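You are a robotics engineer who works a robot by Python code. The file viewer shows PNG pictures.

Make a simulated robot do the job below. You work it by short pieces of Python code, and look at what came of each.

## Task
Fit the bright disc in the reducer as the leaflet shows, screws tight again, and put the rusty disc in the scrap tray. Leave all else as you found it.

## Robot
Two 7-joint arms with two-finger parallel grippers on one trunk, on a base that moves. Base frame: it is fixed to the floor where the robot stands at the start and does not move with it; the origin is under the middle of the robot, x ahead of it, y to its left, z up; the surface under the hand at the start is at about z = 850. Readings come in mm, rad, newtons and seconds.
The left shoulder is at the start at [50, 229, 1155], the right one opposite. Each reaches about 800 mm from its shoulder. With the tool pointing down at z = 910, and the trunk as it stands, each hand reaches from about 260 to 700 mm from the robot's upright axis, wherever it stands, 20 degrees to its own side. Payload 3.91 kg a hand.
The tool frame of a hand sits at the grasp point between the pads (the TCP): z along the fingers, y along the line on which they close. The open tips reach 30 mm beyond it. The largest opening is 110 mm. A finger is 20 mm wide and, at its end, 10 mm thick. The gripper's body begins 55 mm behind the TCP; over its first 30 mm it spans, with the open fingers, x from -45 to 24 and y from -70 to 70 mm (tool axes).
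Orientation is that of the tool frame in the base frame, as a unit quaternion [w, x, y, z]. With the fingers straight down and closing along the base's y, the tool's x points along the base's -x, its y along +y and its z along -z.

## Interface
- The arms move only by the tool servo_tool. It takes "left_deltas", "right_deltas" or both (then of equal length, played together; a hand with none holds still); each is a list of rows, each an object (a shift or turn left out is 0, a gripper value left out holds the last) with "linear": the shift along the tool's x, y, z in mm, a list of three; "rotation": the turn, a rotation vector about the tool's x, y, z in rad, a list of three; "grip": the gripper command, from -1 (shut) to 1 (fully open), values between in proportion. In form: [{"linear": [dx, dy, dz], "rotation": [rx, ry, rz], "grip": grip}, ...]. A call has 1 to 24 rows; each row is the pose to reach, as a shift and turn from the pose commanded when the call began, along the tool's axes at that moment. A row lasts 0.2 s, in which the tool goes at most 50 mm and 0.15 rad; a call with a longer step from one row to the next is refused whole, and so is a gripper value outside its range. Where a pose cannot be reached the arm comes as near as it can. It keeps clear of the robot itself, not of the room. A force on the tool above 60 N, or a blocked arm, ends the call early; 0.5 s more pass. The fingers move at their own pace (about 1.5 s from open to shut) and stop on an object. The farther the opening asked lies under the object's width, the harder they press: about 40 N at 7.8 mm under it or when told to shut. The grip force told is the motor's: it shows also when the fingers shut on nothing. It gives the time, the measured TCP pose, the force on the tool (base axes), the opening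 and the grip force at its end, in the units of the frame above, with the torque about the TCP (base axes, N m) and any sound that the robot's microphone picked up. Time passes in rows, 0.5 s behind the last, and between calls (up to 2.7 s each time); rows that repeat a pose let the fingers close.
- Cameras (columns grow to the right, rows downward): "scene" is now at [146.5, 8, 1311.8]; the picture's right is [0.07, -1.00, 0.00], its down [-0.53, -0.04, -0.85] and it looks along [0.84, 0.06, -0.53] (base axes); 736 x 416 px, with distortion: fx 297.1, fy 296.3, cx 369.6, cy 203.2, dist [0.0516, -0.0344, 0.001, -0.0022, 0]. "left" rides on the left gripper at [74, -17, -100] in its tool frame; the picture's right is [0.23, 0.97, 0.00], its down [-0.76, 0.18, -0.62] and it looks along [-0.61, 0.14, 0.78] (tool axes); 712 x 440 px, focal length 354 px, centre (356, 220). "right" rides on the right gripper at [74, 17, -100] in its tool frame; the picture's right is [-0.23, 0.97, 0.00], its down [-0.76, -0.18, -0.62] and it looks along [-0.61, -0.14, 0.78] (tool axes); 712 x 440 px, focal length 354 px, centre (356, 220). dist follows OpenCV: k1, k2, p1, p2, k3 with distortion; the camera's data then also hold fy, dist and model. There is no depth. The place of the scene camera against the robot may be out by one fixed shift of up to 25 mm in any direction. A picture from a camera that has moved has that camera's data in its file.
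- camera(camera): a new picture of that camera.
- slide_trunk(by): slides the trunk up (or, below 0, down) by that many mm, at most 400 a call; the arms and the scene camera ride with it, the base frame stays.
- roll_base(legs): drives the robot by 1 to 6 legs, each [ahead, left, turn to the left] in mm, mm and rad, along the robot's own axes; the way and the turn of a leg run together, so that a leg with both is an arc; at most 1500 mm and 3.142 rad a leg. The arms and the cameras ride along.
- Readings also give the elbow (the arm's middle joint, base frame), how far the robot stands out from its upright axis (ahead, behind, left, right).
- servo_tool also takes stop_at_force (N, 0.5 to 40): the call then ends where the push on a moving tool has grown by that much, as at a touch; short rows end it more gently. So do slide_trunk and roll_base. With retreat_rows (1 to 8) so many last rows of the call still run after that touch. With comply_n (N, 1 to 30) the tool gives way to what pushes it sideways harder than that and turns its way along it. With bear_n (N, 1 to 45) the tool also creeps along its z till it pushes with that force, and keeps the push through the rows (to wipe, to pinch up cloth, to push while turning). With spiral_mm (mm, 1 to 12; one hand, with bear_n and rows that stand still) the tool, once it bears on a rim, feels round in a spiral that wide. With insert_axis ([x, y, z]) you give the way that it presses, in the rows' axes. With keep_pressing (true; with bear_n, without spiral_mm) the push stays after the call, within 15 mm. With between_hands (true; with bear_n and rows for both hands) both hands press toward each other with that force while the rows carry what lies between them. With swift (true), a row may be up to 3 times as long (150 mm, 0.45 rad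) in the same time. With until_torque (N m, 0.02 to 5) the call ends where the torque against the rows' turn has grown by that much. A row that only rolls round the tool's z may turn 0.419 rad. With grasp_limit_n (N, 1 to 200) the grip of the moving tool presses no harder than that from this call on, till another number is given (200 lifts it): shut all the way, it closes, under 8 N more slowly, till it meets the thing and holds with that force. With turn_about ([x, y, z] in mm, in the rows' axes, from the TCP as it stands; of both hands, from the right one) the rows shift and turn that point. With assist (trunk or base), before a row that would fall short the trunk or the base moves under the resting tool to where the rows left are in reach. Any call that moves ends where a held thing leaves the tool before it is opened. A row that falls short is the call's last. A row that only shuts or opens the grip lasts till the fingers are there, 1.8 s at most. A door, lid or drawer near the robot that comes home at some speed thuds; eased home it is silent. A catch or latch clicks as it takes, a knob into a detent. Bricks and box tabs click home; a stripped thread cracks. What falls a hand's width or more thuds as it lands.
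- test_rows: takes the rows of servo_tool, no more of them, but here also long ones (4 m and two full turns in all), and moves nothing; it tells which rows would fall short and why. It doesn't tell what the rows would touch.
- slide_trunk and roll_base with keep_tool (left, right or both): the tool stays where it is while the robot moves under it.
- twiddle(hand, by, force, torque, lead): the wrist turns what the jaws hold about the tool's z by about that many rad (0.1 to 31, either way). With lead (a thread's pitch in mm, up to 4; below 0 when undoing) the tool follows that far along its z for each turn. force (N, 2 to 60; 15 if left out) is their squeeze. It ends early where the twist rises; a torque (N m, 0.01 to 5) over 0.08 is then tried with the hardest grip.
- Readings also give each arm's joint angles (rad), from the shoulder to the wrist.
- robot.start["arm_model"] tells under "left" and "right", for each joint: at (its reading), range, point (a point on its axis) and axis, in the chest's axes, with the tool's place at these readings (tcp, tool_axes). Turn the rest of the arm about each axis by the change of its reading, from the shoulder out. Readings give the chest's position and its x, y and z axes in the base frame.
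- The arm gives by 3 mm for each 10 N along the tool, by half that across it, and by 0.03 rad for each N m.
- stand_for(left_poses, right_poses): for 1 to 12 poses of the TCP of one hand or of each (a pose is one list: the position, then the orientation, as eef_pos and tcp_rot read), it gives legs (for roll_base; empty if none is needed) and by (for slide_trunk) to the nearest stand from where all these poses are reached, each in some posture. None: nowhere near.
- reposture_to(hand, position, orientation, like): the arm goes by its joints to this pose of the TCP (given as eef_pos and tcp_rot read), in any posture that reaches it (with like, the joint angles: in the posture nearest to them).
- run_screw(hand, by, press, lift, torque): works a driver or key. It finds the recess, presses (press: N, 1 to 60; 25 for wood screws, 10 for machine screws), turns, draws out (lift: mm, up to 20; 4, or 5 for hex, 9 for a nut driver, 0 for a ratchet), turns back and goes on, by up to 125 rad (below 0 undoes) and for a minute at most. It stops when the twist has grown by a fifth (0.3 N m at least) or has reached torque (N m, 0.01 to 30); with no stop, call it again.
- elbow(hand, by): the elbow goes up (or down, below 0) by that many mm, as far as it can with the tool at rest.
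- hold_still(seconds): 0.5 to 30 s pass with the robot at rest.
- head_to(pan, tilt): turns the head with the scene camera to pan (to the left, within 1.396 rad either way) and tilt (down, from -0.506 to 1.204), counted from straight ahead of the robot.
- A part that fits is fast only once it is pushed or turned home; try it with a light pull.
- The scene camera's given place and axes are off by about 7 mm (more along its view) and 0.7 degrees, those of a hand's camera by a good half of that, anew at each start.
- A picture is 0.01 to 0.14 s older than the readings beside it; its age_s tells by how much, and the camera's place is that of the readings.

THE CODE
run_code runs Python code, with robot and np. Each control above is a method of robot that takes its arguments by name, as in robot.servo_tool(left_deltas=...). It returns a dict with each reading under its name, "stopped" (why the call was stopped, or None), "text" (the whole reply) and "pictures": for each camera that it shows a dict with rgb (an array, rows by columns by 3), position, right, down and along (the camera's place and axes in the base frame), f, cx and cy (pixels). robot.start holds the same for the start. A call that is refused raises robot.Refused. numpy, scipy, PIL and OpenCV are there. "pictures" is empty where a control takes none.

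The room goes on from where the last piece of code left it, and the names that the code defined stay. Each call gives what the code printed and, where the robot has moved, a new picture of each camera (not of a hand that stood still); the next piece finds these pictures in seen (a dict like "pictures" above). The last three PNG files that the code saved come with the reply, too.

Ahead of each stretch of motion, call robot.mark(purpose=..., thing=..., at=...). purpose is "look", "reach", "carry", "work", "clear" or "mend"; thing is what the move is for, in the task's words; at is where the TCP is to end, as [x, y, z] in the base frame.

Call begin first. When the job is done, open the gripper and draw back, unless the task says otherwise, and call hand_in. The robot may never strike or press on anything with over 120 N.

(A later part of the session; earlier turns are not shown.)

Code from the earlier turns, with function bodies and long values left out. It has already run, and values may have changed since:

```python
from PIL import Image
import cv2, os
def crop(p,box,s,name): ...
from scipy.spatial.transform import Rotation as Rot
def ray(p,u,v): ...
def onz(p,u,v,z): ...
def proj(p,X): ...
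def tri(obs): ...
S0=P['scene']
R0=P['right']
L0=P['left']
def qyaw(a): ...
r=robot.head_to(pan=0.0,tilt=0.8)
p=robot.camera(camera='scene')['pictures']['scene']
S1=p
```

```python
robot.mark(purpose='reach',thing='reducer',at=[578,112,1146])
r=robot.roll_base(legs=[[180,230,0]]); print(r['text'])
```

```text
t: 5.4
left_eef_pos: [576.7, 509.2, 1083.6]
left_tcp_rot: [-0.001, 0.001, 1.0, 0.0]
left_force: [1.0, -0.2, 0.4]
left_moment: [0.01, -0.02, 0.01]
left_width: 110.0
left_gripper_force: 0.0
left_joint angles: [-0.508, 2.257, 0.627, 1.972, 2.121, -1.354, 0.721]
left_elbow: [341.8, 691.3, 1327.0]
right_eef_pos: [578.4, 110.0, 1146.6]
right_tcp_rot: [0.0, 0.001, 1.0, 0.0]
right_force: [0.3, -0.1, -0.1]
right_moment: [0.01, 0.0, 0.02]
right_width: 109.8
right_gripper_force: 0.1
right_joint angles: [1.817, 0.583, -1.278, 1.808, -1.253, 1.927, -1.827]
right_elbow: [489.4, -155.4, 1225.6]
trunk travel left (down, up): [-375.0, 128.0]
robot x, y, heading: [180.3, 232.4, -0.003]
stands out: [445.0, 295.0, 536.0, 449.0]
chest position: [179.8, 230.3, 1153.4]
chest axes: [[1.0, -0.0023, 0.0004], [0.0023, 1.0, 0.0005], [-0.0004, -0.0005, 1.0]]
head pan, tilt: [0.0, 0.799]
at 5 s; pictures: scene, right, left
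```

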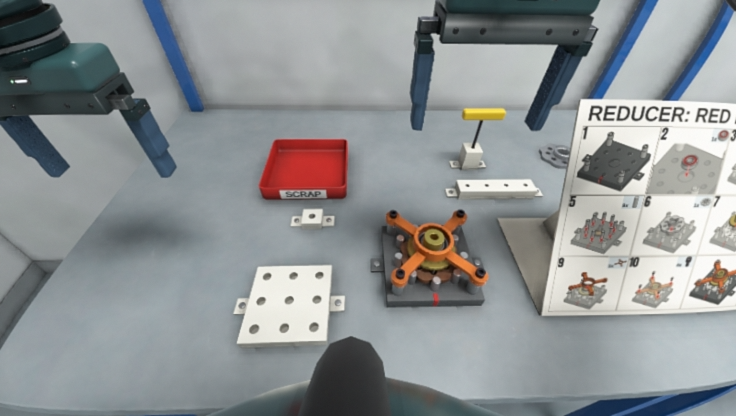

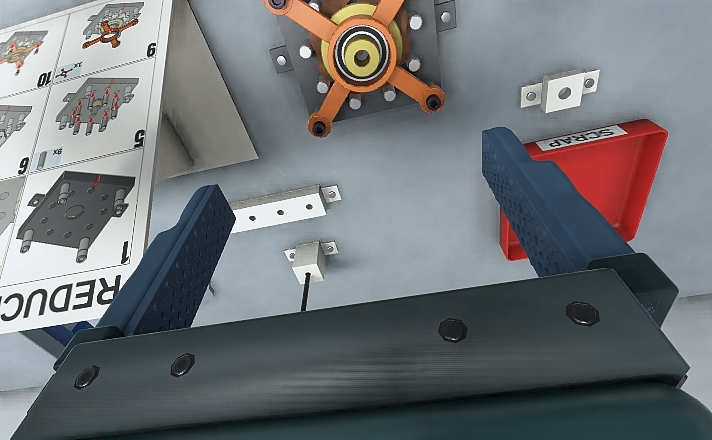

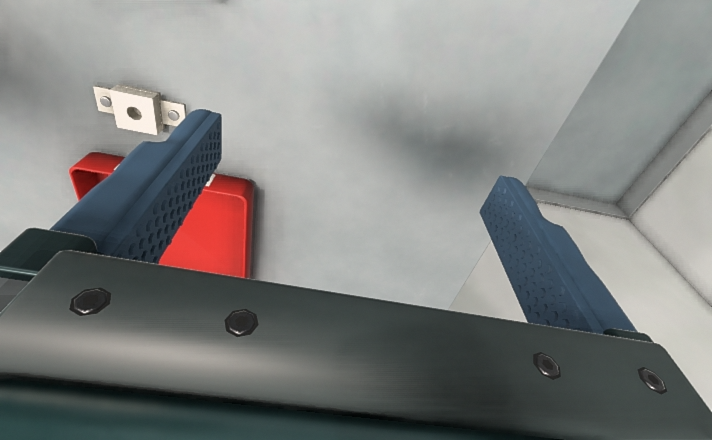

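```python
S2,R2,L2=seen['scene'],seen['right'],seen['left']
crop(S2,(430,90,600,220),8,'a.png')
crop(S2,(360,190,500,320),8,'b.png')
crop(R2,(250,0,470,150),6,'c.png')
print(onz(S2,560,155,858),onz(S2,470,168,850))
print(tri([(S2,484,114),(S1,369,75.5)]))
```

```text
[ 885.54 -219.28  858.  ] [848.39  -2.37 850.  ]
(array([851.89,   1.85, 984.7 ]), [array([ 0.1, -0.3]), array([-0.1,  0.3])])
at 5 s; pictures: a.png, b.png, c.png
```

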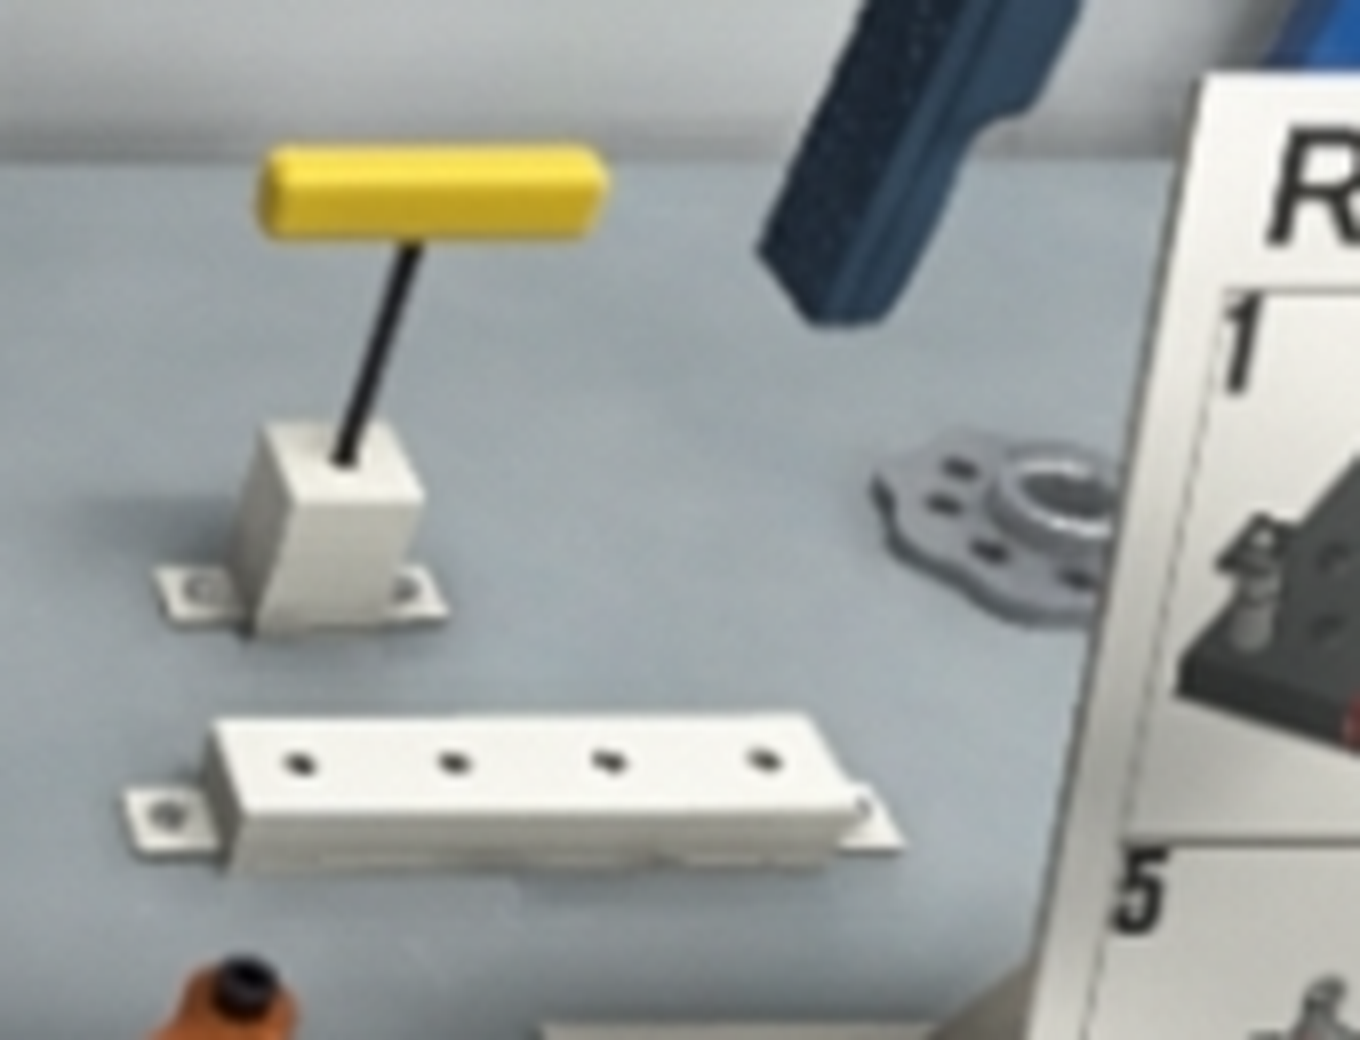

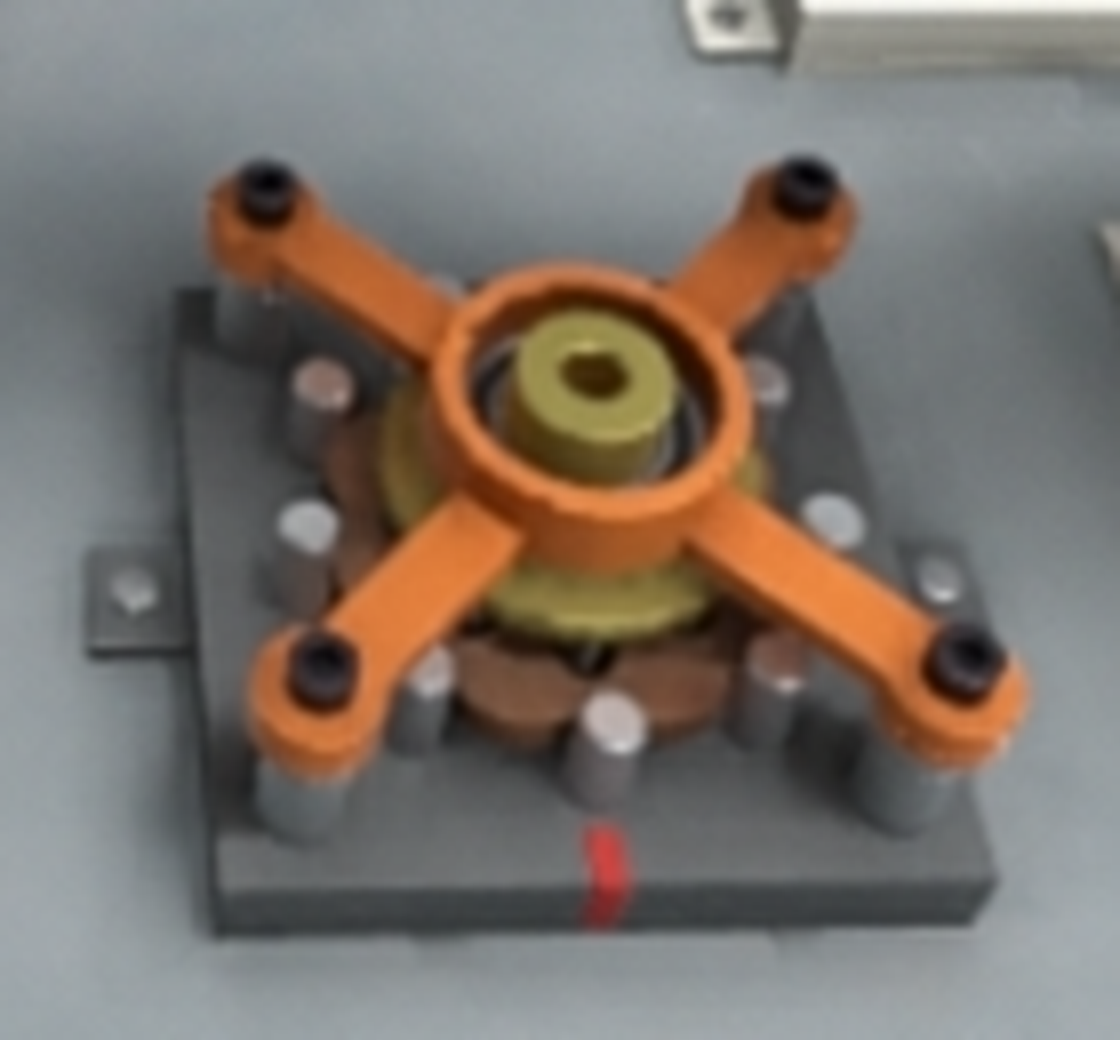

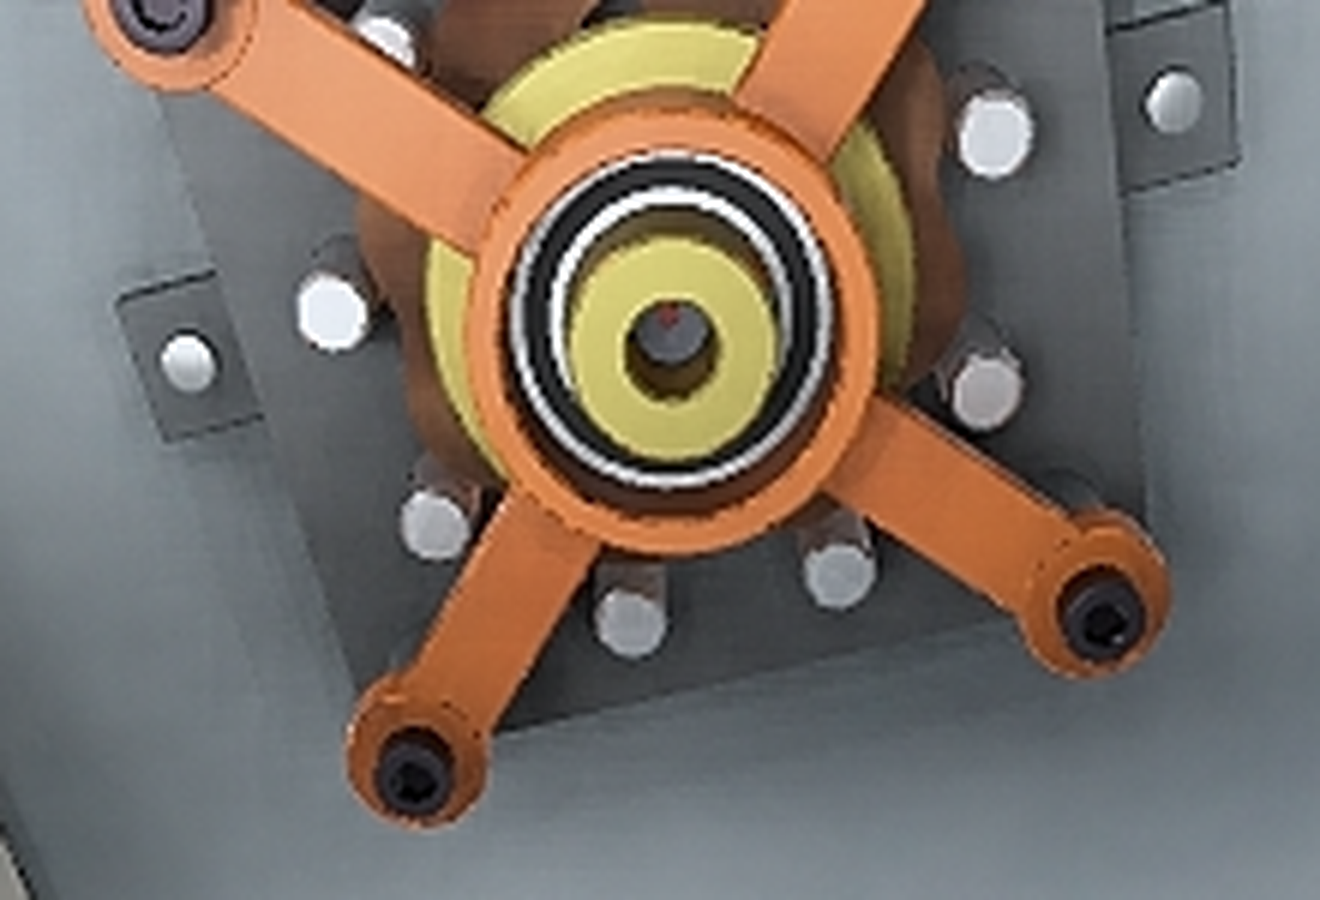

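```python
AM=robot.start['arm_model']
def fk(h,q,chest=np.zeros(3),Rc=np.eye(3)):
    m=AM[h];R=np.eye(3);t=np.zeros(3);pts=[]
    for i in range(7):
        p=np.array(m['point'][i]);a=np.array(m['axis'][i],float);a/=np.linalg.norm(a)
        pts.append(R@p+t)
        Ri=Rot.from_rotvec(a*(q[i]-m['at'][i])).as_matrix()
        t=t+R@(p-Ri@p);R=R@Ri
    T=np.array(m['tool_axes']).T
    return Rc@(R@np.array(m['tcp'])+t)+chest,Rc@R@T,np.array([Rc@p+chest for p in pts])
for h in ('left','right'):
    p,R,pts=fk(h,r[h+'_joint angles'],np.array(r['chest position']),np.array(r['chest axes']).T)
    print(h,p,r[h+'_eef_pos'],pts, r[h+'_elbow'])
    print(np.linalg.norm(pts[3]-pts[1]),np.linalg.norm(pts[5]-pts[3]))
    print(np.array(fk(h,[0]*7)[2]),fk(h,[0]*7)[:2])
print(robot.test_rows(right_deltas=[{'linear':[-270,-110,100],'rotation':[0,0,1.57]}])['text'])
```

```text
left [ 578.03  508.64 1081.45] [576.7, 509.2, 1083.6] [[ 230.18  394.78 1153.5 ]
 [ 230.33  459.19 1153.53]
 [ 259.11  531.   1205.05]
 [ 344.92  691.23 1325.42]
 [ 428.19  640.5  1315.1 ]
 [ 577.77  508.79 1271.45]
 [ 577.81  508.74 1216.45]] [341.8, 691.3, 1327.0]
310.67887855292884 300.69616750406834
[[  50.    164.6     0.  ]
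 [  50.    229.      0.  ]
 [  49.97  229.01  -92.95]
 [  69.96  229.04 -310.04]
 [  50.    229.04 -406.03]
 [  49.94  229.15 -610.06]
 [  49.92  229.12 -665.06]] (array([  49.93,  229.09, -800.06]), array([[-1., -0., -0.],
       [-0.,  1.,  0.],
       [ 0.,  0., -1.]]))
right [ 578.84  110.65 1145.33] [578.4, 110.0, 1146.6] [[ 229.42   65.59 1153.34]
 [ 229.27    1.19 1153.31]
 [ 304.41  -50.23 1172.28]
 [ 488.66 -154.16 1224.58]
 [ 529.51  -74.2  1264.  ]
 [ 578.58  110.51 1335.33]
 [ 578.66  110.55 1280.33]] [489.4, -155.4, 1225.6]
310.6295542225663 300.67579815637856
[[  50.   -164.6     0.  ]
 [  50.   -229.      0.  ]
 [  50.05 -229.04  -93.  ]
 [  70.03 -229.01 -309.99]
 [  50.04 -228.99 -406.  ]
 [  50.02 -228.89 -609.99]
 [  50.02 -228.89 -664.99]] (array([  50.02, -228.86, -799.99]), array([[-1.,  0., -0.],
       [ 0.,  1.,  0.],
       [ 0.,  0., -1.]]))
right hand would fall short: row 1 (row 1: joint 4 at its end (1 is at the shoulder); short by 16.0 mm and 0.07 rad; no clear posture reaches the last pose from here; it does with the base 100.0 mm ahead and 0.0 to the left; it does with the tool turned by [0.367, -0.367, 0.0] rad about the base axes; with assist the robot looks for a place from which the rows are in reach)
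at 5 s; pictures: scene
```

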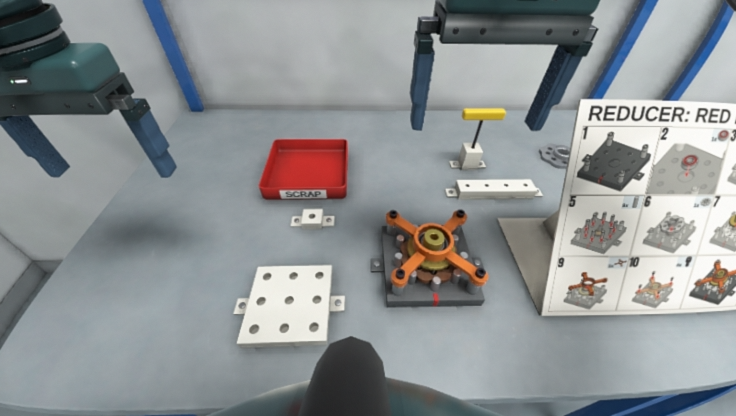

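```python
from scipy.optimize import least_squares
def Rdown(yaw): return Rot.from_euler('z',yaw).as_matrix()@np.diag([-1.,1,-1])
def Rz(a): return Rot.from_euler('z',a).as_matrix()
def ik(h,pos,R,chest,Rc,q0,elz=None):
    lo,hi=np.array(AM[h]['range']).T
    def res(q):
        p,Rq,pts=fk(h,q,chest,Rc)
        e=[*(p-pos),*(200*Rot.from_matrix(Rq@R.T).as_rotvec()),*(0.3*(q-q0))]
        if elz is not None: e.append(0.05*(pts[3][2]-elz))
        return e
    s=least_squares(res,np.clip(q0,lo+1e-3,hi-1e-3),bounds=(lo,hi))
    p,Rq,pts=fk(h,s.x,chest,Rc)
    return s.x,np.linalg.norm(s.fun[:6]),pts
def segd(a,b):
    # distance of segment to leaflet sheet
    best=1e9
    for t in np.linspace(0,1,15):
        x=a+(b-a)*t
        o=np.array([503,-20,850.]);u=np.array([140,0,270.]);L=np.linalg.norm(u);u/=L
        c=o+u*np.clip((x-o)@u,0,L);c[1]=np.clip(x[1],-441,-20)
        best=min(best,np.linalg.norm(x-c))
    return best
q0=np.array(r['right_joint angles'])
T=dict(key=([852,0,985],np.pi/2),keyup=([852,0,1040],np.pi/2),s1=([533,78,1040],np.pi/2),s2=([647,192,1040],np.pi/2),cen=([590,135,890],np.pi/4),disc=([885,-230,880],0),discup=([860,-150,950],0),tray=([780,340,900],np.pi/4),bar=([765,-15,890],np.pi/2))
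for (bx,by,hd,tz) in [(200,100,0.5,1200),(200,50,0.6,1230),(200,100,0.8,1230),(200,130,0.9,1200)]:
    print('stand',bx,by,hd,tz,'shoulder',np.array([bx,by,tz])+Rz(hd)@[50,-229,0])
    for n,(p,y) in T.items():
        q,e,pts=ik('right',np.array(p,float),Rdown(y),np.array([bx,by,tz]),Rz(hd),q0,elz=tz+70)
        print('  ',n,round(e,1),q,pts[3],round(segd(pts[1],pts[3])),round(segd(pts[3],pts[5])))
```

```text
stand 200 100 0.5 1200 shoulder [ 353.67  -77.   1200.  ]
   key 107.1 [ 2.15  0.88 -2.57  1.81 -1.78  0.96 -3.  ] [ 624.15 -193.75 1298.48] 174 93
   keyup 117.3 [ 2.29  0.88 -2.57  1.84 -1.7   1.05 -3.  ] [ 610.71 -201.88 1321.75] 196 120
   s1 0.0 [ 1.97  0.96 -1.86  2.47 -1.39  1.43 -2.75] [ 628.23 -204.42 1269.78] 149 144
   s2 3.4 [ 1.65  0.66 -1.58  1.86 -1.5   1.6  -3.  ] [ 662.04 -107.68 1221.34] 100 103
   cen 0.0 [ 1.89  0.57 -2.38  2.1  -1.65  0.89 -1.98] [ 656.15  -88.74 1269.68] 143 73
   disc 0.9 [ 1.64  1.14 -2.29  0.9  -1.11  1.1  -3.  ] [ 612.58 -248.59 1197.65] 83 57
   discup 0.0 [ 2.08  1.12 -2.57  1.27 -1.18  1.15 -2.69] [ 602.67 -254.25 1255.41] 141 107
   tray 1.3 [ 1.55 -0.14 -2.45  0.43 -0.75  1.22 -3.  ] [ 594.49  117.92 1177.69] 151 157
   bar 65.0 [ 1.97  0.96 -2.57  1.93 -1.89  0.9  -3.  ] [ 628.74 -210.05 1255.86] 136 33
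stand 200 50 0.6 1230 shoulder [ 370.57 -110.77 1230.  ]
   key 91.8 [ 2.09  0.92 -2.57  1.78 -1.76  0.94 -3.  ] [ 653.67 -207.13 1314.  ] 183 111
   keyup 101.0 [ 2.24  0.93 -2.57  1.83 -1.68  1.05 -3.  ] [ 641.88 -217.95 1336.72] 202 136
   s1 0.0 [ 1.94  0.87 -1.96  2.43 -1.49  1.33 -2.61] [ 664.44 -183.27 1299.79] 170 149
   s2 0.0 [ 1.86  0.61 -1.94  1.8  -1.38  1.32 -2.99] [ 673.04  -99.31 1299.77] 168 158
   cen 0.0 [ 1.87  0.44 -2.49  2.01 -1.63  0.75 -1.87] [ 668.11  -54.98 1299.59] 169 93
   disc 0.1 [ 1.75  1.17 -2.57  1.02 -0.99  0.94 -2.92] [ 638.16 -268.33 1237.55] 118 95
   discup 0.0 [ 2.06  1.22 -2.57  1.36 -1.27  1.1  -2.55] [ 624.98 -284.23 1270.93] 152 123
   tray 10.1 [ 1.37 -0.15 -1.97  0.18 -1.24  1.28 -3.  ] [ 579.26  109.1  1162.24] 145 150
   bar 49.2 [ 1.9   0.97 -2.57  1.88 -1.86  0.85 -3.  ] [ 659.64 -216.17 1272.59] 149 54
stand 200 100 0.8 1230 shoulder [ 399.11  -23.68 1230.  ]
   key 109.3 [ 2.2   1.39 -2.57  1.9  -1.94  1.27 -3.  ] [ 660.17 -190.13 1255.07] 133 105
   keyup 119.0 [ 2.39  1.41 -2.57  1.93 -1.84  1.45 -3.  ] [ 654.94 -196.62 1263.61] 141 131
   s1 42.5 [ 2.4   1.25 -2.48  2.51 -1.37  1.37 -2.8 ] [ 666.66 -165.21 1299.81] 168 141
   s2 0.0 [ 2.07  1.06 -2.15  2.14 -1.44  1.33 -2.92] [ 692.84  -96.88 1299.67] 163 160
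   cen 0.1 [ 1.88  0.97 -2.57  2.28 -1.96  0.91 -1.77] [ 703.9   -68.23 1270.06] 141 77
   disc 2.0 [ 2.    1.65 -2.57  1.04 -1.3   1.07 -3.  ] [ 617.06 -243.98 1208.72] 92 67
   discup 0.0 [ 0.16  1.84 -0.82  1.43 -1.15  0.99 -2.74] [ 618.38 -232.69 1298.74] 178 136
   tray 0.1 [ 1.75  0.35 -2.57  1.07 -0.84  0.9  -2.75] [ 671.93  120.62 1265.14] 174 204
   bar 0.2 [-0.94  2.57 -0.49  1.86 -2.72 -0.25 -1.92] [ 676.46    8.15 1366.22] 207 106
stand 200 130 0.9 1200 shoulder [ 410.46   26.82 1200.  ]
   key 5.1 [-0.65  2.57 -0.83  1.64 -2.86 -0.7  -1.85] [ 654.05   42.24 1392.15] 214 194
   keyup 26.4 [-0.54  2.57 -0.9   1.57 -2.86 -0.87 -1.88] [ 639.99   23.29 1409.28] 221 220
   s1 67.1 [ 1.16  1.73 -1.04  2.51 -1.21  1.65 -3.  ] [ 635.53 -186.07 1222.71] 103 103
   s2 0.0 [ 2.54  1.3  -2.52  2.28 -1.4   1.43 -2.95] [ 683.6  -103.83 1269.41] 135 140
   cen 0.2 [ 1.98  1.44 -2.57  2.46 -2.02  1.17 -1.94] [ 683.06 -122.04 1204.65] 84 32
   disc 13.2 [ 1.82  1.91 -2.14  1.09 -1.53  1.22 -3.  ] [ 592.75 -222.61 1167.69] 69 29
   discup 0.0 [ 0.84  1.96 -1.41  1.43 -1.2   1.1  -2.84] [ 595.89 -212.53 1269.41] 157 113
   tray 0.0 [ 1.91  0.64 -2.57  1.38 -1.05  0.9  -2.61] [ 701.51  111.05 1268.42] 166 206
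   bar 0.3 [-0.86  2.57 -0.8   1.94 -2.22 -0.38 -2.47] [ 676.64   71.31 1353.83] 198 107
at 5 s; pictures: none, as the robot has not moved
```

```python
qR=np.array(r['right_joint angles']);qL=np.array(r['left_joint angles'])
def ev(h,st,T,dz=100):
    bx,by,hd,tz=st
    print(h,'stand',st,'shoulder',np.array([bx,by,tz])+Rz(hd)@[50,-229 if h=='right' else 229,0])
    for n,(p,y) in T.items():
        q0=(qR if h=='right' else qL).copy()
        q0[6]+= -(y-hd) if h=='right' else (y-hd)
        q,e,pts=ik(h,np.array(p,float),Rdown(y),np.array([bx,by,tz]),Rz(hd),q0,elz=tz+dz)
        print('  ',n,round(e,1),q,pts[3].round(),round(segd(pts[1],pts[3])),round(segd(pts[3],pts[5])))
def mk(y): return dict(key=([852,0,985],y),keyup=([852,0,1040],y),s1=([533,78,1040],0),s2=([647,192,1040],0),s3=([533,192,1040],0),cen=([590,135,890],0),disc=([885,-230,880],0),discup=([860,-150,950],0),tray=([780,340,900],0),bar=([765,-15,890],0))
for st in [(200,50,0.6,1230),(200,80,0.65,1200)]: ev('right',st,mk(-np.pi/2))
for st in [(200,50,-0.45,1155),(200,-100,-0.8,1200),(200,-50,-1.0,1200)]: ev('left',st,mk(-np.pi/2),150)
```

```text
right stand (200, 50, 0.6, 1230) shoulder [ 370.57 -110.77 1230.  ]
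   key 0.0 [ 2.05  0.85 -2.57  1.37 -1.09  1.06 -0.73] [ 660. -186. 1313.] 181 167
   keyup 0.0 [ 2.15  0.88 -2.52  1.39 -1.1   1.2  -0.72] [ 651. -200. 1329.] 195 191
   s1 0.0 [ 2.08  0.83 -2.11  2.43 -1.45  1.22 -1.05] [ 657. -177. 1330.] 193 159
   s2 0.0 [ 1.98  0.56 -2.1   1.8  -1.28  1.21 -1.44] [ 664.  -91. 1330.] 192 175
   s3 0.0 [ 1.96  0.47 -1.97  2.08 -1.37  1.22 -1.04] [ 661.  -61. 1330.] 193 183
   cen 0.0 [ 1.93  0.37 -2.57  2.01 -1.58  0.66 -1.08] [ 660.  -37. 1316.] 183 104
   disc 0.1 [ 1.76  1.17 -2.57  1.02 -0.99  0.94 -2.92] [ 638. -268. 1238.] 118 95
   discup 0.1 [ 2.06  1.21 -2.57  1.36 -1.27  1.1  -2.55] [ 625. -284. 1271.] 152 123
   tray 10.1 [ 1.41 -0.18 -2.57  0.18 -0.63  1.24 -2.25] [ 578.  111. 1165.] 148 154
   bar 0.1 [ 1.91  0.98 -2.57  1.7  -1.43  0.85 -1.97] [ 659. -217. 1275.] 151 88
right stand (200, 80, 0.65, 1200) shoulder [ 378.39  -72.04 1200.  ]
   key 0.0 [ 2.19  1.06 -2.57  1.47 -1.21  1.19 -0.73] [ 651. -197. 1281.] 152 146
   keyup 0.0 [ 2.32  1.06 -2.57  1.47 -1.18  1.32 -0.74] [ 642. -204. 1299.] 168 170
   s1 6.7 [ 2.23  1.02 -2.13  2.51 -1.33  1.33 -1.13] [ 649. -187. 1300.] 167 150
   s2 0.0 [ 2.04  0.75 -2.05  1.94 -1.3   1.32 -1.42] [ 671.  -99. 1300.] 161 158
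   s3 0.0 [ 1.99  0.65 -1.9   2.22 -1.34  1.32 -1.01] [ 672.  -65. 1300.] 161 163
   cen 0.0 [ 2.01  0.6  -2.57  2.17 -1.67  0.77 -1.06] [ 673.  -57. 1296.] 158 91
   disc 0.1 [ 1.92  1.36 -2.57  1.06 -1.15  1.06 -2.94] [ 621. -265. 1210.] 93 70
   discup 0.2 [ 2.27  1.44 -2.57  1.4  -1.43  1.29 -2.59] [ 604. -285. 1221.] 108 85
   tray 0.4 [ 1.68  0.05 -2.57  0.72 -0.66  1.08 -2.12] [ 627.  113. 1216.] 149 165
   bar 0.1 [ 2.05  1.24 -2.57  1.81 -1.54  1.02 -2.01] [ 638. -238. 1237.] 117 70
left stand (200, 50, -0.45, 1155) shoulder [ 344.63  234.45 1155.  ]
   key 36.6 [-1.15  2.57  0.9   1.27  2.04 -1.17 -0.61] [ 638.  266. 1253.] 308 191
   keyup 29.9 [-1.15  2.57  1.06  1.19  1.99 -1.36 -0.62] [ 637.  264. 1256.] 308 210
   s1 0.0 [-0.77  2.29  1.04  2.41  2.01 -1.29  1.81] [ 583.  365. 1305.] 377 184
   s2 0.0 [-0.24  2.09  0.28  2.19  2.   -1.29  1.15] [ 511.  450. 1305.] 379 239
   s3 14.7 [ 0.01  2.06  0.22  2.51  2.09 -1.32  1.37] [ 479.  470. 1306.] 379 254
   cen 0.0 [-0.81  2.42  0.32  2.34  1.57 -0.72  1.71] [ 598.  335. 1305.] 366 158
   disc 228.6 [-1.15  2.57  0.83  1.53  1.92 -0.58  1.22] [ 638.  266. 1252.] 308 124
   discup 141.5 [-1.15  2.57  0.92  1.46  1.95 -0.82  1.16] [ 638.  266. 1253.] 308 139
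   tray 0.0 [-0.66  2.31 -0.22  1.61  2.43 -0.73  0.27] [ 573.  383. 1304.] 379 381
   bar 41.2 [-1.15  2.57  0.74  1.61  1.95 -0.88  1.23] [ 638.  267. 1250.] 309 116
left stand (200, -100, -0.8, 1200) shoulder [ 399.11   23.68 1200.  ]
   key 0.0 [-0.45  2.19 -0.25  1.6   2.27 -0.91 -0.93] [ 648.  135. 1350.] 219 192
   keyup 0.0 [-0.26  2.13 -0.21  1.6   2.16 -1.12 -0.87] [ 631.  165. 1350.] 229 216
   s1 58.5 [ 0.93  2.54 -1.2   2.51  2.06 -1.22  0.74] [ 404.  294. 1353.] 257 174
   s2 0.1 [ 0.97  2.57 -1.37  2.24  1.89 -1.16  0.46] [ 390.  299. 1344.] 257 239
   s3 51.6 [ 1.77  2.57 -1.44  2.51  1.68 -2.01  0.75] [ 362.  328. 1152.] 257 212
   cen 0.0 [ 0.43  2.2  -1.58  2.43  1.1  -0.48  1.32] [ 540.  256. 1351.] 257 158
   disc 40.4 [-1.15  2.57  0.23  1.27  2.5  -0.69  0.83] [ 690.  -39. 1289.] 148 144
   discup 0.0 [-0.94  2.57  0.    1.38  2.67 -0.8   0.66] [ 675.  -18. 1337.] 181 172
   tray 0.3 [-1.15  0.94  1.18  1.31  1.35 -1.47 -0.02] [ 483.  313. 1125.] 253 346
   bar 0.0 [-0.69  2.33 -0.32  1.9   2.22 -0.42  0.87] [ 667.   76. 1349.] 202 105
left stand (200, -50, -1.0, 1200) shoulder [ 419.71   31.66 1200.  ]
   key 0.3 [-1.15  1.37  1.16  1.69  1.49 -1.58 -0.64] [ 658.  229. 1175.] 195 181
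   keyup 0.2 [-1.15  1.38  1.32  1.69  1.51 -1.74 -0.63] [ 661.  226. 1180.] 194 194
   s1 75.0 [ 1.52  2.57 -1.41  2.51  1.94 -1.69  0.97] [ 441.  341. 1217.] 241 171
   s2 27.4 [ 1.85  2.57 -1.46  2.27  1.56 -2.01  0.69] [ 446.  334. 1132.] 241 226
   s3 92.4 [ 1.66  2.57 -1.44  2.51  1.76 -2.01  0.98] [ 442.  341. 1180.] 241 173
   cen 0.0 [ 0.63  2.29 -1.88  2.49  0.93 -0.49  1.48] [ 562.  263. 1351.] 241 158
   disc 19.2 [-1.15  2.55 -0.    1.2   2.81 -0.7   0.7 ] [ 696.  -81. 1287.] 143 148
   discup 0.0 [-0.82  2.45 -0.18  1.47  2.69 -0.75  0.7 ] [ 688.  -18. 1348.] 180 180
   tray 0.1 [ 0.47  2.1  -1.92  1.43  2.86 -0.63 -0.52] [ 616.  240. 1321.] 231 319
   bar 0.0 [-0.46  2.21 -0.57  1.98  2.04 -0.43  1.06] [ 685.   92. 1350.] 197 110
at 5 s; pictures: none, as the robot has not moved
```

```python
from PIL import ImageDraw
def zoom(p,box,s,name,pts=None,step=10):
    im=Image.fromarray(p['rgb']).crop(box).resize((int((box[2]-box[0])*s),int((box[3]-box[1])*s)),Image.BICUBIC)
    d=ImageDraw.Draw(im)
    for u in range((box[0]//step+1)*step,box[2],step):
        d.line([((u-box[0])*s,0),((u-box[0])*s,8)],fill=(255,0,255)); d.text(((u-box[0])*s+2,8),str(u),fill=(255,0,255))
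    for v in range((box[1]//step+1)*step,box[3],step):
        d.line([(0,(v-box[1])*s),(8,(v-box[1])*s)],fill=(255,0,255)); d.text((10,(v-box[1])*s-5),str(v),fill=(255,0,255))
    if pts is not None:
        for u,v in np.array(pts).reshape(-1,2):
            x,y=(u-box[0])*s,(v-box[1])*s; d.ellipse([x-1.5,y-1.5,x+1.5,y+1.5],fill=(0,255,0))
    if name: im.save(name)
    return im
def blob(p,u,v,rad,dark=True):
    g=cv2.cvtColor(p['rgb'],cv2.COLOR_RGB2GRAY).astype(float)
    for it in range(4):
        yy,xx=np.mgrid[max(int(v-rad-1),0):int(v+rad+2),int(u-rad-1):int(u+rad+2)]
        w=g[yy,xx]; m=np.hypot(xx+.5-u,yy+.5-v)<=rad
        if not dark: w=-w
        lo,hi=w[m].min(),np.percentile(w[m],85)
        k=np.clip(((hi*0.7+lo*0.3)-w)/(0.4*(hi-lo)),0,1)*m
        u,v=((xx+.5)*k).sum()/k.sum(),((yy+.5)*k).sum()/k.sum()
    return round(u,2),round(v,2)
zoom(R2,(190,150,360,320),8,'a.png')
zoom(R2,(500,50,680,280),6,'b.png')
zoom(S2,(225,195,355,355),8,'c.png')
```

```text
at 5 s; pictures: a.png, b.png, c.png
```

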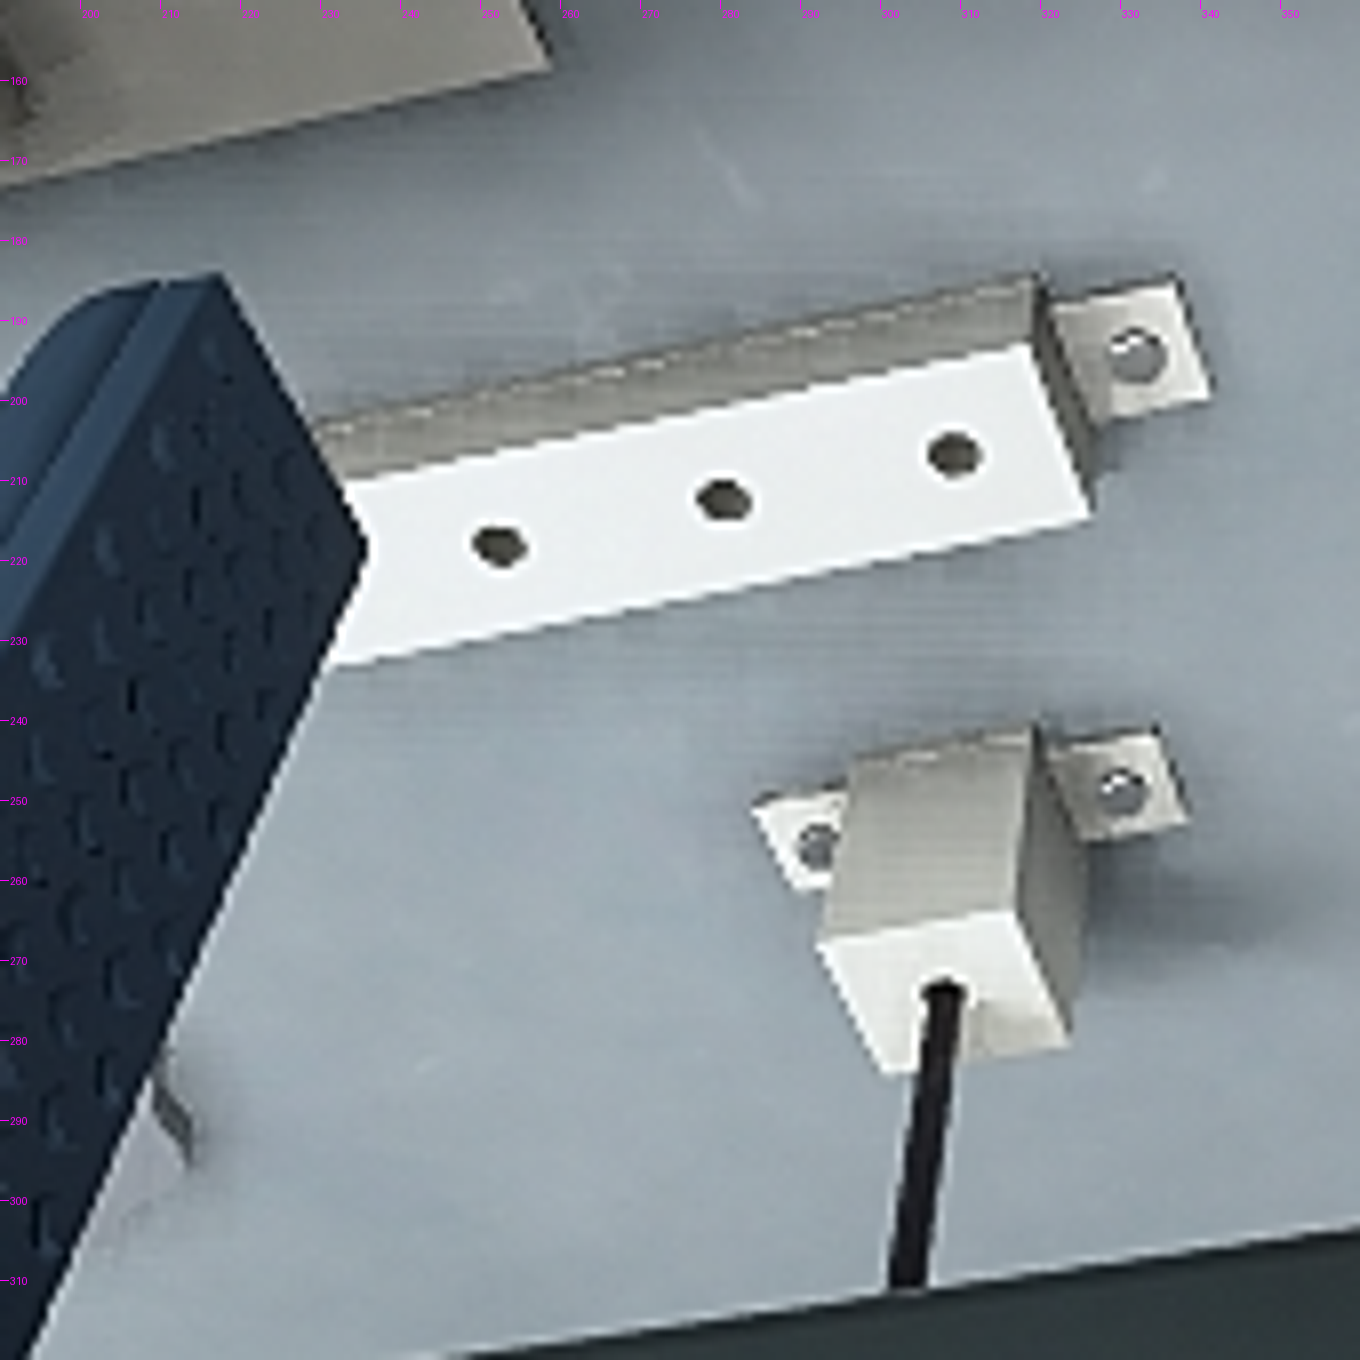

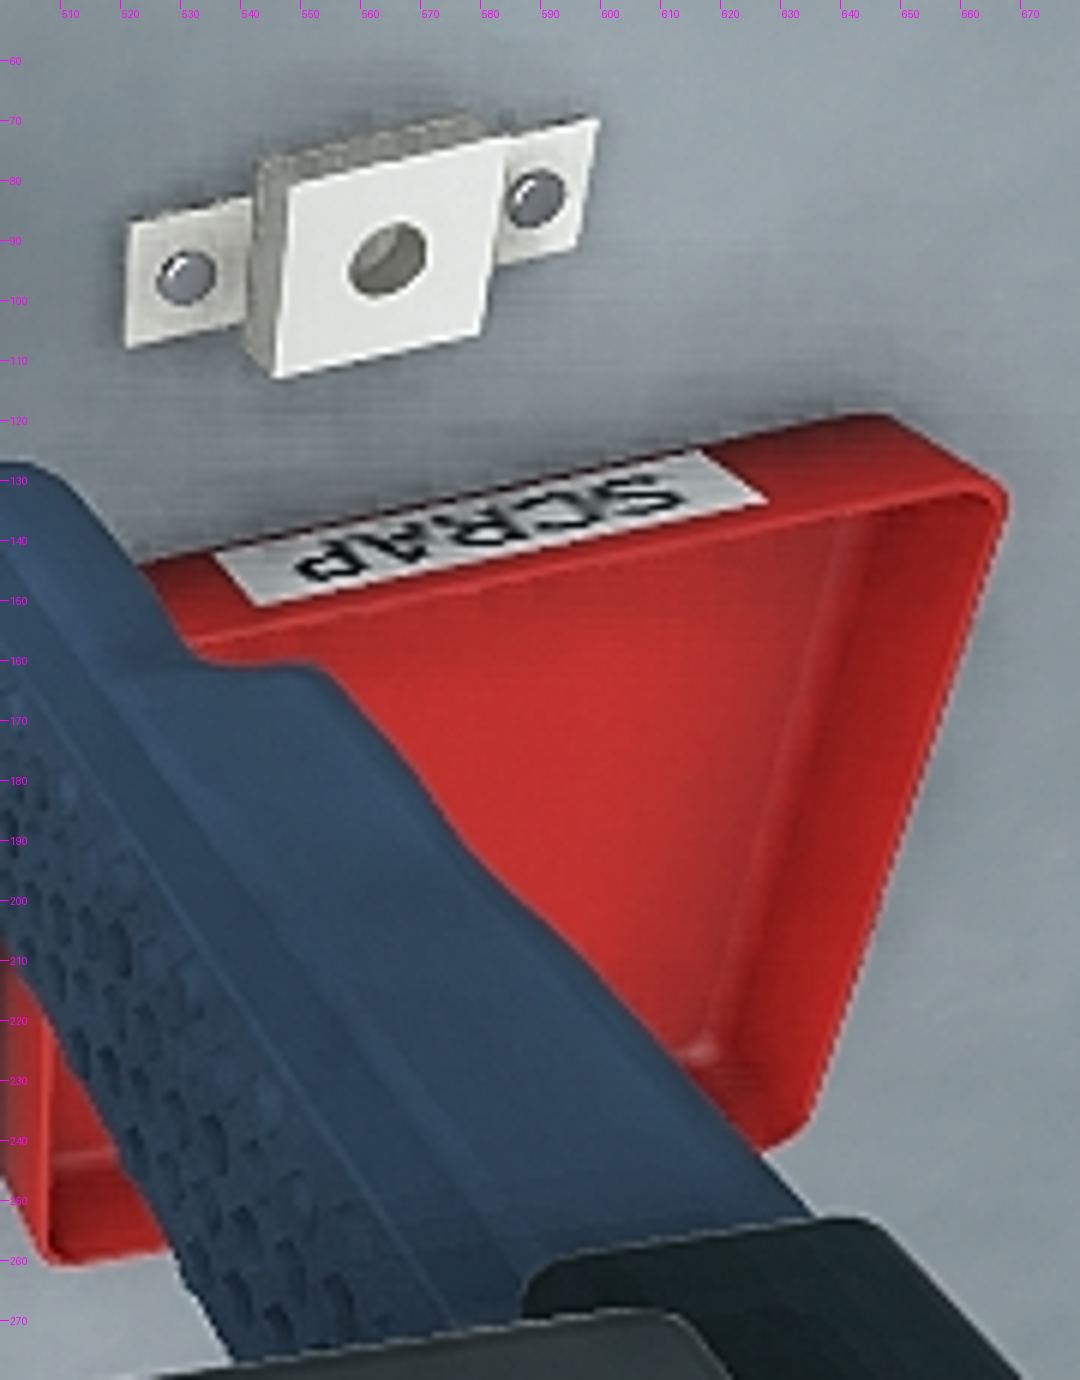

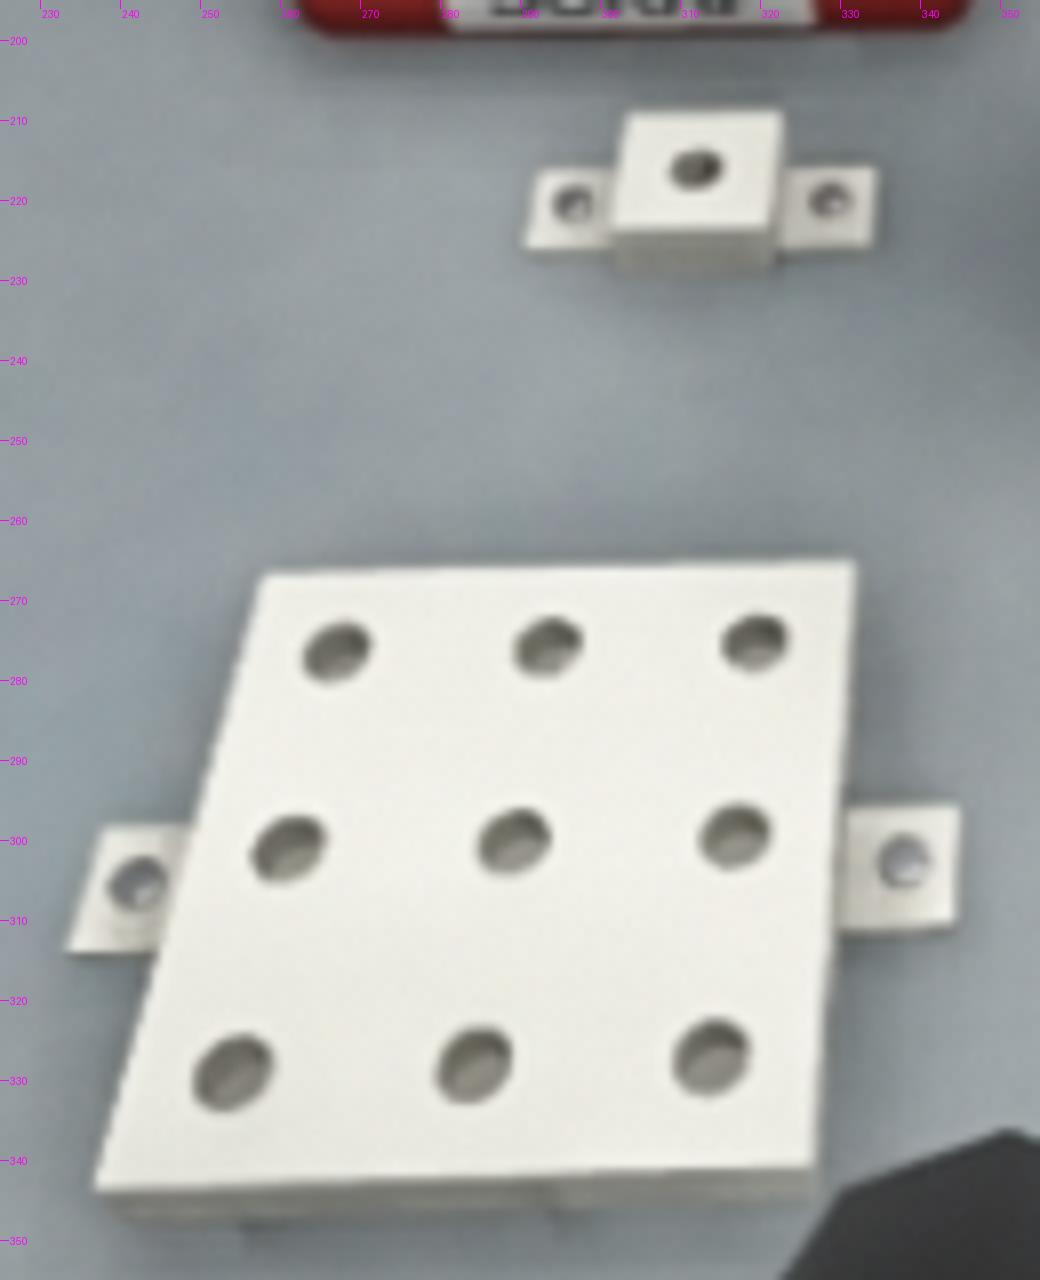

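```python
PIC={};OBS=[]
def addpic(name,cam,p): PIC[name]=(cam,p)
def addobs(name,d,o=(0,0),s=1,sig=0.4):
    for k,(u,v) in d.items():
        for e in [e for e in OBS if e[0]==name and e[1]==k]: OBS.remove(e)
        OBS.append((name,k,o[0]+u/s,o[1]+v/s,sig))
for n,c,p in [('S0','scene',S0),('S1','scene',S1),('S2','scene',S2),('R0','right',R0),('R2','right',R2),('L0','left',L0),('L2','left',L2)]: addpic(n,c,p)
addobs('S0',dict(sFL=(765,652),sFR=(1078,662),sBL=(841,462),sBR=(1106,470),hub=(947,537),tR=(1163,680),sm=(569,485),smR=(635,509),b1=(1236,402),b2=(1313,405),bL=(1176,429),kL=(1238,332),kh=(1294,264),p11=(299,680),p12=(401,682),p13=(502,684),p21=(238,758),p22=(345,762),p23=(454,765),p31=(170,850),p32=(285,853),p33=(401,857)),(130,140),5)
addobs('S1',dict(sFL=(160,915),sFR=(606,913),sBL=(245,657),sBR=(634,658),hub=(410,750),tR=(735,941),b1=(822,569),b2=(935,569),bL=(738,612),kL=(823,472),kh=(901,364)),(240,55),7)
addobs('S1',dict(lfT=(65,54)),(370,35),5,0.6)
addobs('S0',dict(lfT=(124,86)),(380,130),5,0.6)
addobs('S2',dict(sFL=(323,663),sFR=(968,655),sBL=(268,185),sBR=(806,181),hub=(594,374),tL=(133,590),tR=(940,580)),(360,190),8)
addobs('S2',dict(b1=(300,764),b2=(455,762),b3=(609,761),b4=(764,759),bL=(168,817),kL=(203,590),kh=(343,461),lfT=(1203,72)),(430,90),8)
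addobs('S2',dict(sm=(696,169),smL=(573,204),smR=(830,200),p11=(337,652),p12=(548,647),p13=(755,642),p21=(288,849),p22=(513,841),p23=(735,836),p31=(233,1072),p32=(474,1064),p33=(711,1056)),(225,195),8)
addobs('R0',dict(sFR=(320,466),sFL=(938,342),sBL=(782,797),hub=(592,665),smR=(1052,700),bL=(70,1053)),(490,50),5)
addobs('R2',dict(sBR=(414,779),sBL=(1102,618),hub=(672,349),tR=(188,364),tL=(1173,101)),(250,0),6)
addobs('R2',dict(b1=(954,454),b2=(724,499),b3=(499,546),bL=(1137,355),kL=(1121,791),kh=(944,992)),(190,150),8)
addobs('R2',dict(sm=(387,259),smR=(186,277),smL=(536,197)),(500,50),6)
addobs('L0',dict(sFR=(147,404),sFL=(845,532),tL=(1075,605)),(40,80),5)
addobs('L0',{k:blob(L0,*uv,9) for k,uv in dict(p33=(355,136),p32=(395,144),p31=(434,153),p23=(346,171),p22=(384,179),p21=(421,186),p13=(339,202),p12=(374,209),p11=(409,216)).items()})
addobs('L0',dict(sm=blob(L0,339.5,282,6.5)))
addobs('L2',dict(sm=blob(L2,134,113,10)));addobs('L2',dict(smR=(106,102),smL=(174,115)),sig=0.8)
OBS[:]=[o for o in OBS if o[1]!='b4']
def Rcam(p):
    M=np.array([p['right'],p['down'],p['along']],float).T
    U,_,Vt=np.linalg.svd(M);return U@Vt
def corr(p,cam,dl=None,cal=None):
    c=(CAL if cal is None else cal)[cam]
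    R=Rcam(p);pos=np.array(p['position'],float)+R@c[:3]
    if cam=='scene':
        pos=pos+Rz(p.get('hd',0))@c[6:9]
    R=R@Rot.from_rotvec(c[3:6]/1000).as_matrix()
    if dl is not None:
        pos=pos+dl[:3];R=Rot.from_rotvec(dl[3:6]/1000).as_matrix()@R
    q=dict(p);q.update(position=pos,right=R[:,0],down=R[:,1],along=R[:,2]);return q
CAL={'scene':np.zeros(9),'left':np.zeros(6),'right':np.zeros(6)};LM={};DL={}
EXTRA=[]
def BA(verbose=True):
    names=sorted({o[1] for o in OBS});pics=list(PIC)
    by={n:[o for o in OBS if o[0]==n] for n in pics}
    for k in names:
        if k not in LM:
            ob=[(corr(PIC[o[0]][1],PIC[o[0]][0]),o[2],o[3]) for o in OBS if o[1]==k]
            LM[k]=tri(ob)[0] if len(ob)>1 else onz(*ob[0],870)
    x0=np.concatenate([CAL['scene'],CAL['left'],CAL['right']]+[DL.get(n,np.zeros(6)) for n in pics]+[LM[k] for k in names])
    idx={k:i for i,k in enumerate(names)}
    def un(x): return {'scene':x[:9],'left':x[9:15],'right':x[15:21]},x[21:21+6*len(pics)].reshape(-1,6),x[21+6*len(pics):].reshape(-1,3)
    def res(x,parts=False):
        cal,dl,X=un(x);e=[]
        for i,n in enumerate(pics):
            if not by[n]: continue
            q=corr(PIC[n][1],PIC[n][0],dl[i],cal)
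            uv=proj(q,X[[idx[o[1]] for o in by[n]]])
            d=uv-np.array([o[2:4] for o in by[n]])
            if parts:
                print(n,'rms',np.sqrt((d**2).mean()).round(2),dl[i],[(o[1],dd.round(1)) for o,dd in zip(by[n],d) if np.abs(dd).max()>2.2*o[4]])
            e.append((d/np.array([o[4] for o in by[n]])[:,None]).ravel())
        e.append(cal['scene']/np.array([4,4,7,8,8,8,14,14,14]))
        for h in('left','right'): e.append(cal[h]/np.array([2.5,2.5,4,5,5,5]))
        e.append((dl/np.array([.7,.7,.7,1.5,1.5,1.5])).ravel())
        L={k:X[idx[k]] for k in names}
        for f in EXTRA: e.append(np.atleast_1d(f(L,cal)))
        return np.concatenate(e)
    s=least_squares(res,x0,loss='soft_l1',f_scale=2.0)
    cal,dl,X=un(s.x);CAL.update(cal)
    for i,n in enumerate(pics): DL[n]=dl[i]
    C=np.linalg.pinv(s.jac.T@s.jac);sd=un(np.sqrt(np.diag(C)))
    for k in names: LM[k]=X[idx[k]]
    if verbose:
        res(s.x,True)
        for c in cal: print(c,cal[c],'+-',sd[0][c])
        for k in names:
            if k[0]!='p' or k=='p22': print(k,LM[k],'+-',sd[2][idx[k]].round(1))
def C(n): return corr(PIC[n][1],PIC[n][0],DL.get(n))
def level(ks,s=0.3): return lambda L,cal:np.array([(L[k][2]-L[ks[0]][2])/s for k in ks[1:] if k in L])
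EXTRA[:]=[level(['sFL','sFR','sBL','sBR']),level(['p11','p12','p13','p21','p22','p23','p31','p32','p33']),level(['b1','b2','b3','b4']),level(['tL','tR','smL','smR','bL','kL','kR'],0.6)]
BA()
```

```text
S0 rms 0.17 [-0.08 -0.24  0.29 -0.38 -0.41 -0.26] []
S1 rms 0.12 [-0.01 -0.13 -0.25 -0.07  0.86  0.14] []
S2 rms 0.13 [ 0.07  0.37 -0.04  0.24 -0.64 -0.35] []
R0 rms 0.11 [-0.09  0.41 -0.12  0.38  0.05  0.22] []
R2 rms 0.11 [-0.03 -0.28  0.15 -0.11  0.02  0.31] []
L0 rms 0.11 [ 0.22 -0.17  0.07 -0.46 -0.38  0.08] []
L2 rms 0.18 [-0.07  0.06 -0.09  0.19  0.16 -0.05] []
scene [  0.14  -0.83   1.26   5.34  21.29   1.81 -11.07  -4.14  -2.28] +- [3.82 3.31 4.34 2.99 2.77 2.38 4.56 4.36 4.71]
left [-1.94  1.06  3.11 -1.62 -2.55 -2.46] +- [2.17 2.01 3.17 3.61 3.7  2.7 ]
right [ 1.18 -1.31 -4.02  1.43  6.89 -3.01] +- [2.08 2.03 3.21 3.18 2.6  2.53]
b1 [754.98  10.31 874.31] +- [3.1 2.4 3.2]
b2 [755.17 -29.48 874.33] +- [3.1 2.4 3.2]
b3 [755.87 -69.68 874.3 ] +- [3.2 2.5 3.2]
bL [753.86  40.73 857.13] +- [3.  2.3 3.1]
hub [578.52 118.86 930.08] +- [2.6 2.1 3. ]
kL [849.    11.3  857.32] +- [3.4 2.5 3.1]
kh [849.21 -18.47 902.1 ] +- [3.7 2.5 3.5]
lfT [ 641.06  -36.4  1116.4 ] +- [3.  2.3 3. ]
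p22 [511.1  334.18 868.82] +- [2.7 2.2 3.3]
sBL [634.33 175.59 921.16] +- [2.7 2.2 2.9]
sBR [635.61  63.26 921.09] +- [2.7 2.2 2.9]
sFL [522.14 174.41 921.13] +- [2.6 2.1 2.9]
sFR [523.14  61.65 921.02] +- [2.6 2.1 2.9]
sm [676.68 320.28 868.53] +- [2.8 2.3 3.1]
smL [676.21 350.73 857.2 ] +- [2.8 2.3 3.1]
smR [676.91 290.45 857.1 ] +- [2.8 2.3 3.1]
tL [578.11 203.22 857.34] +- [2.7 2.2 3. ]
tR [579.77  34.11 857.49] +- [2.7 2.2 3.1]
at 5 s; pictures: none, as the robot has not moved
```

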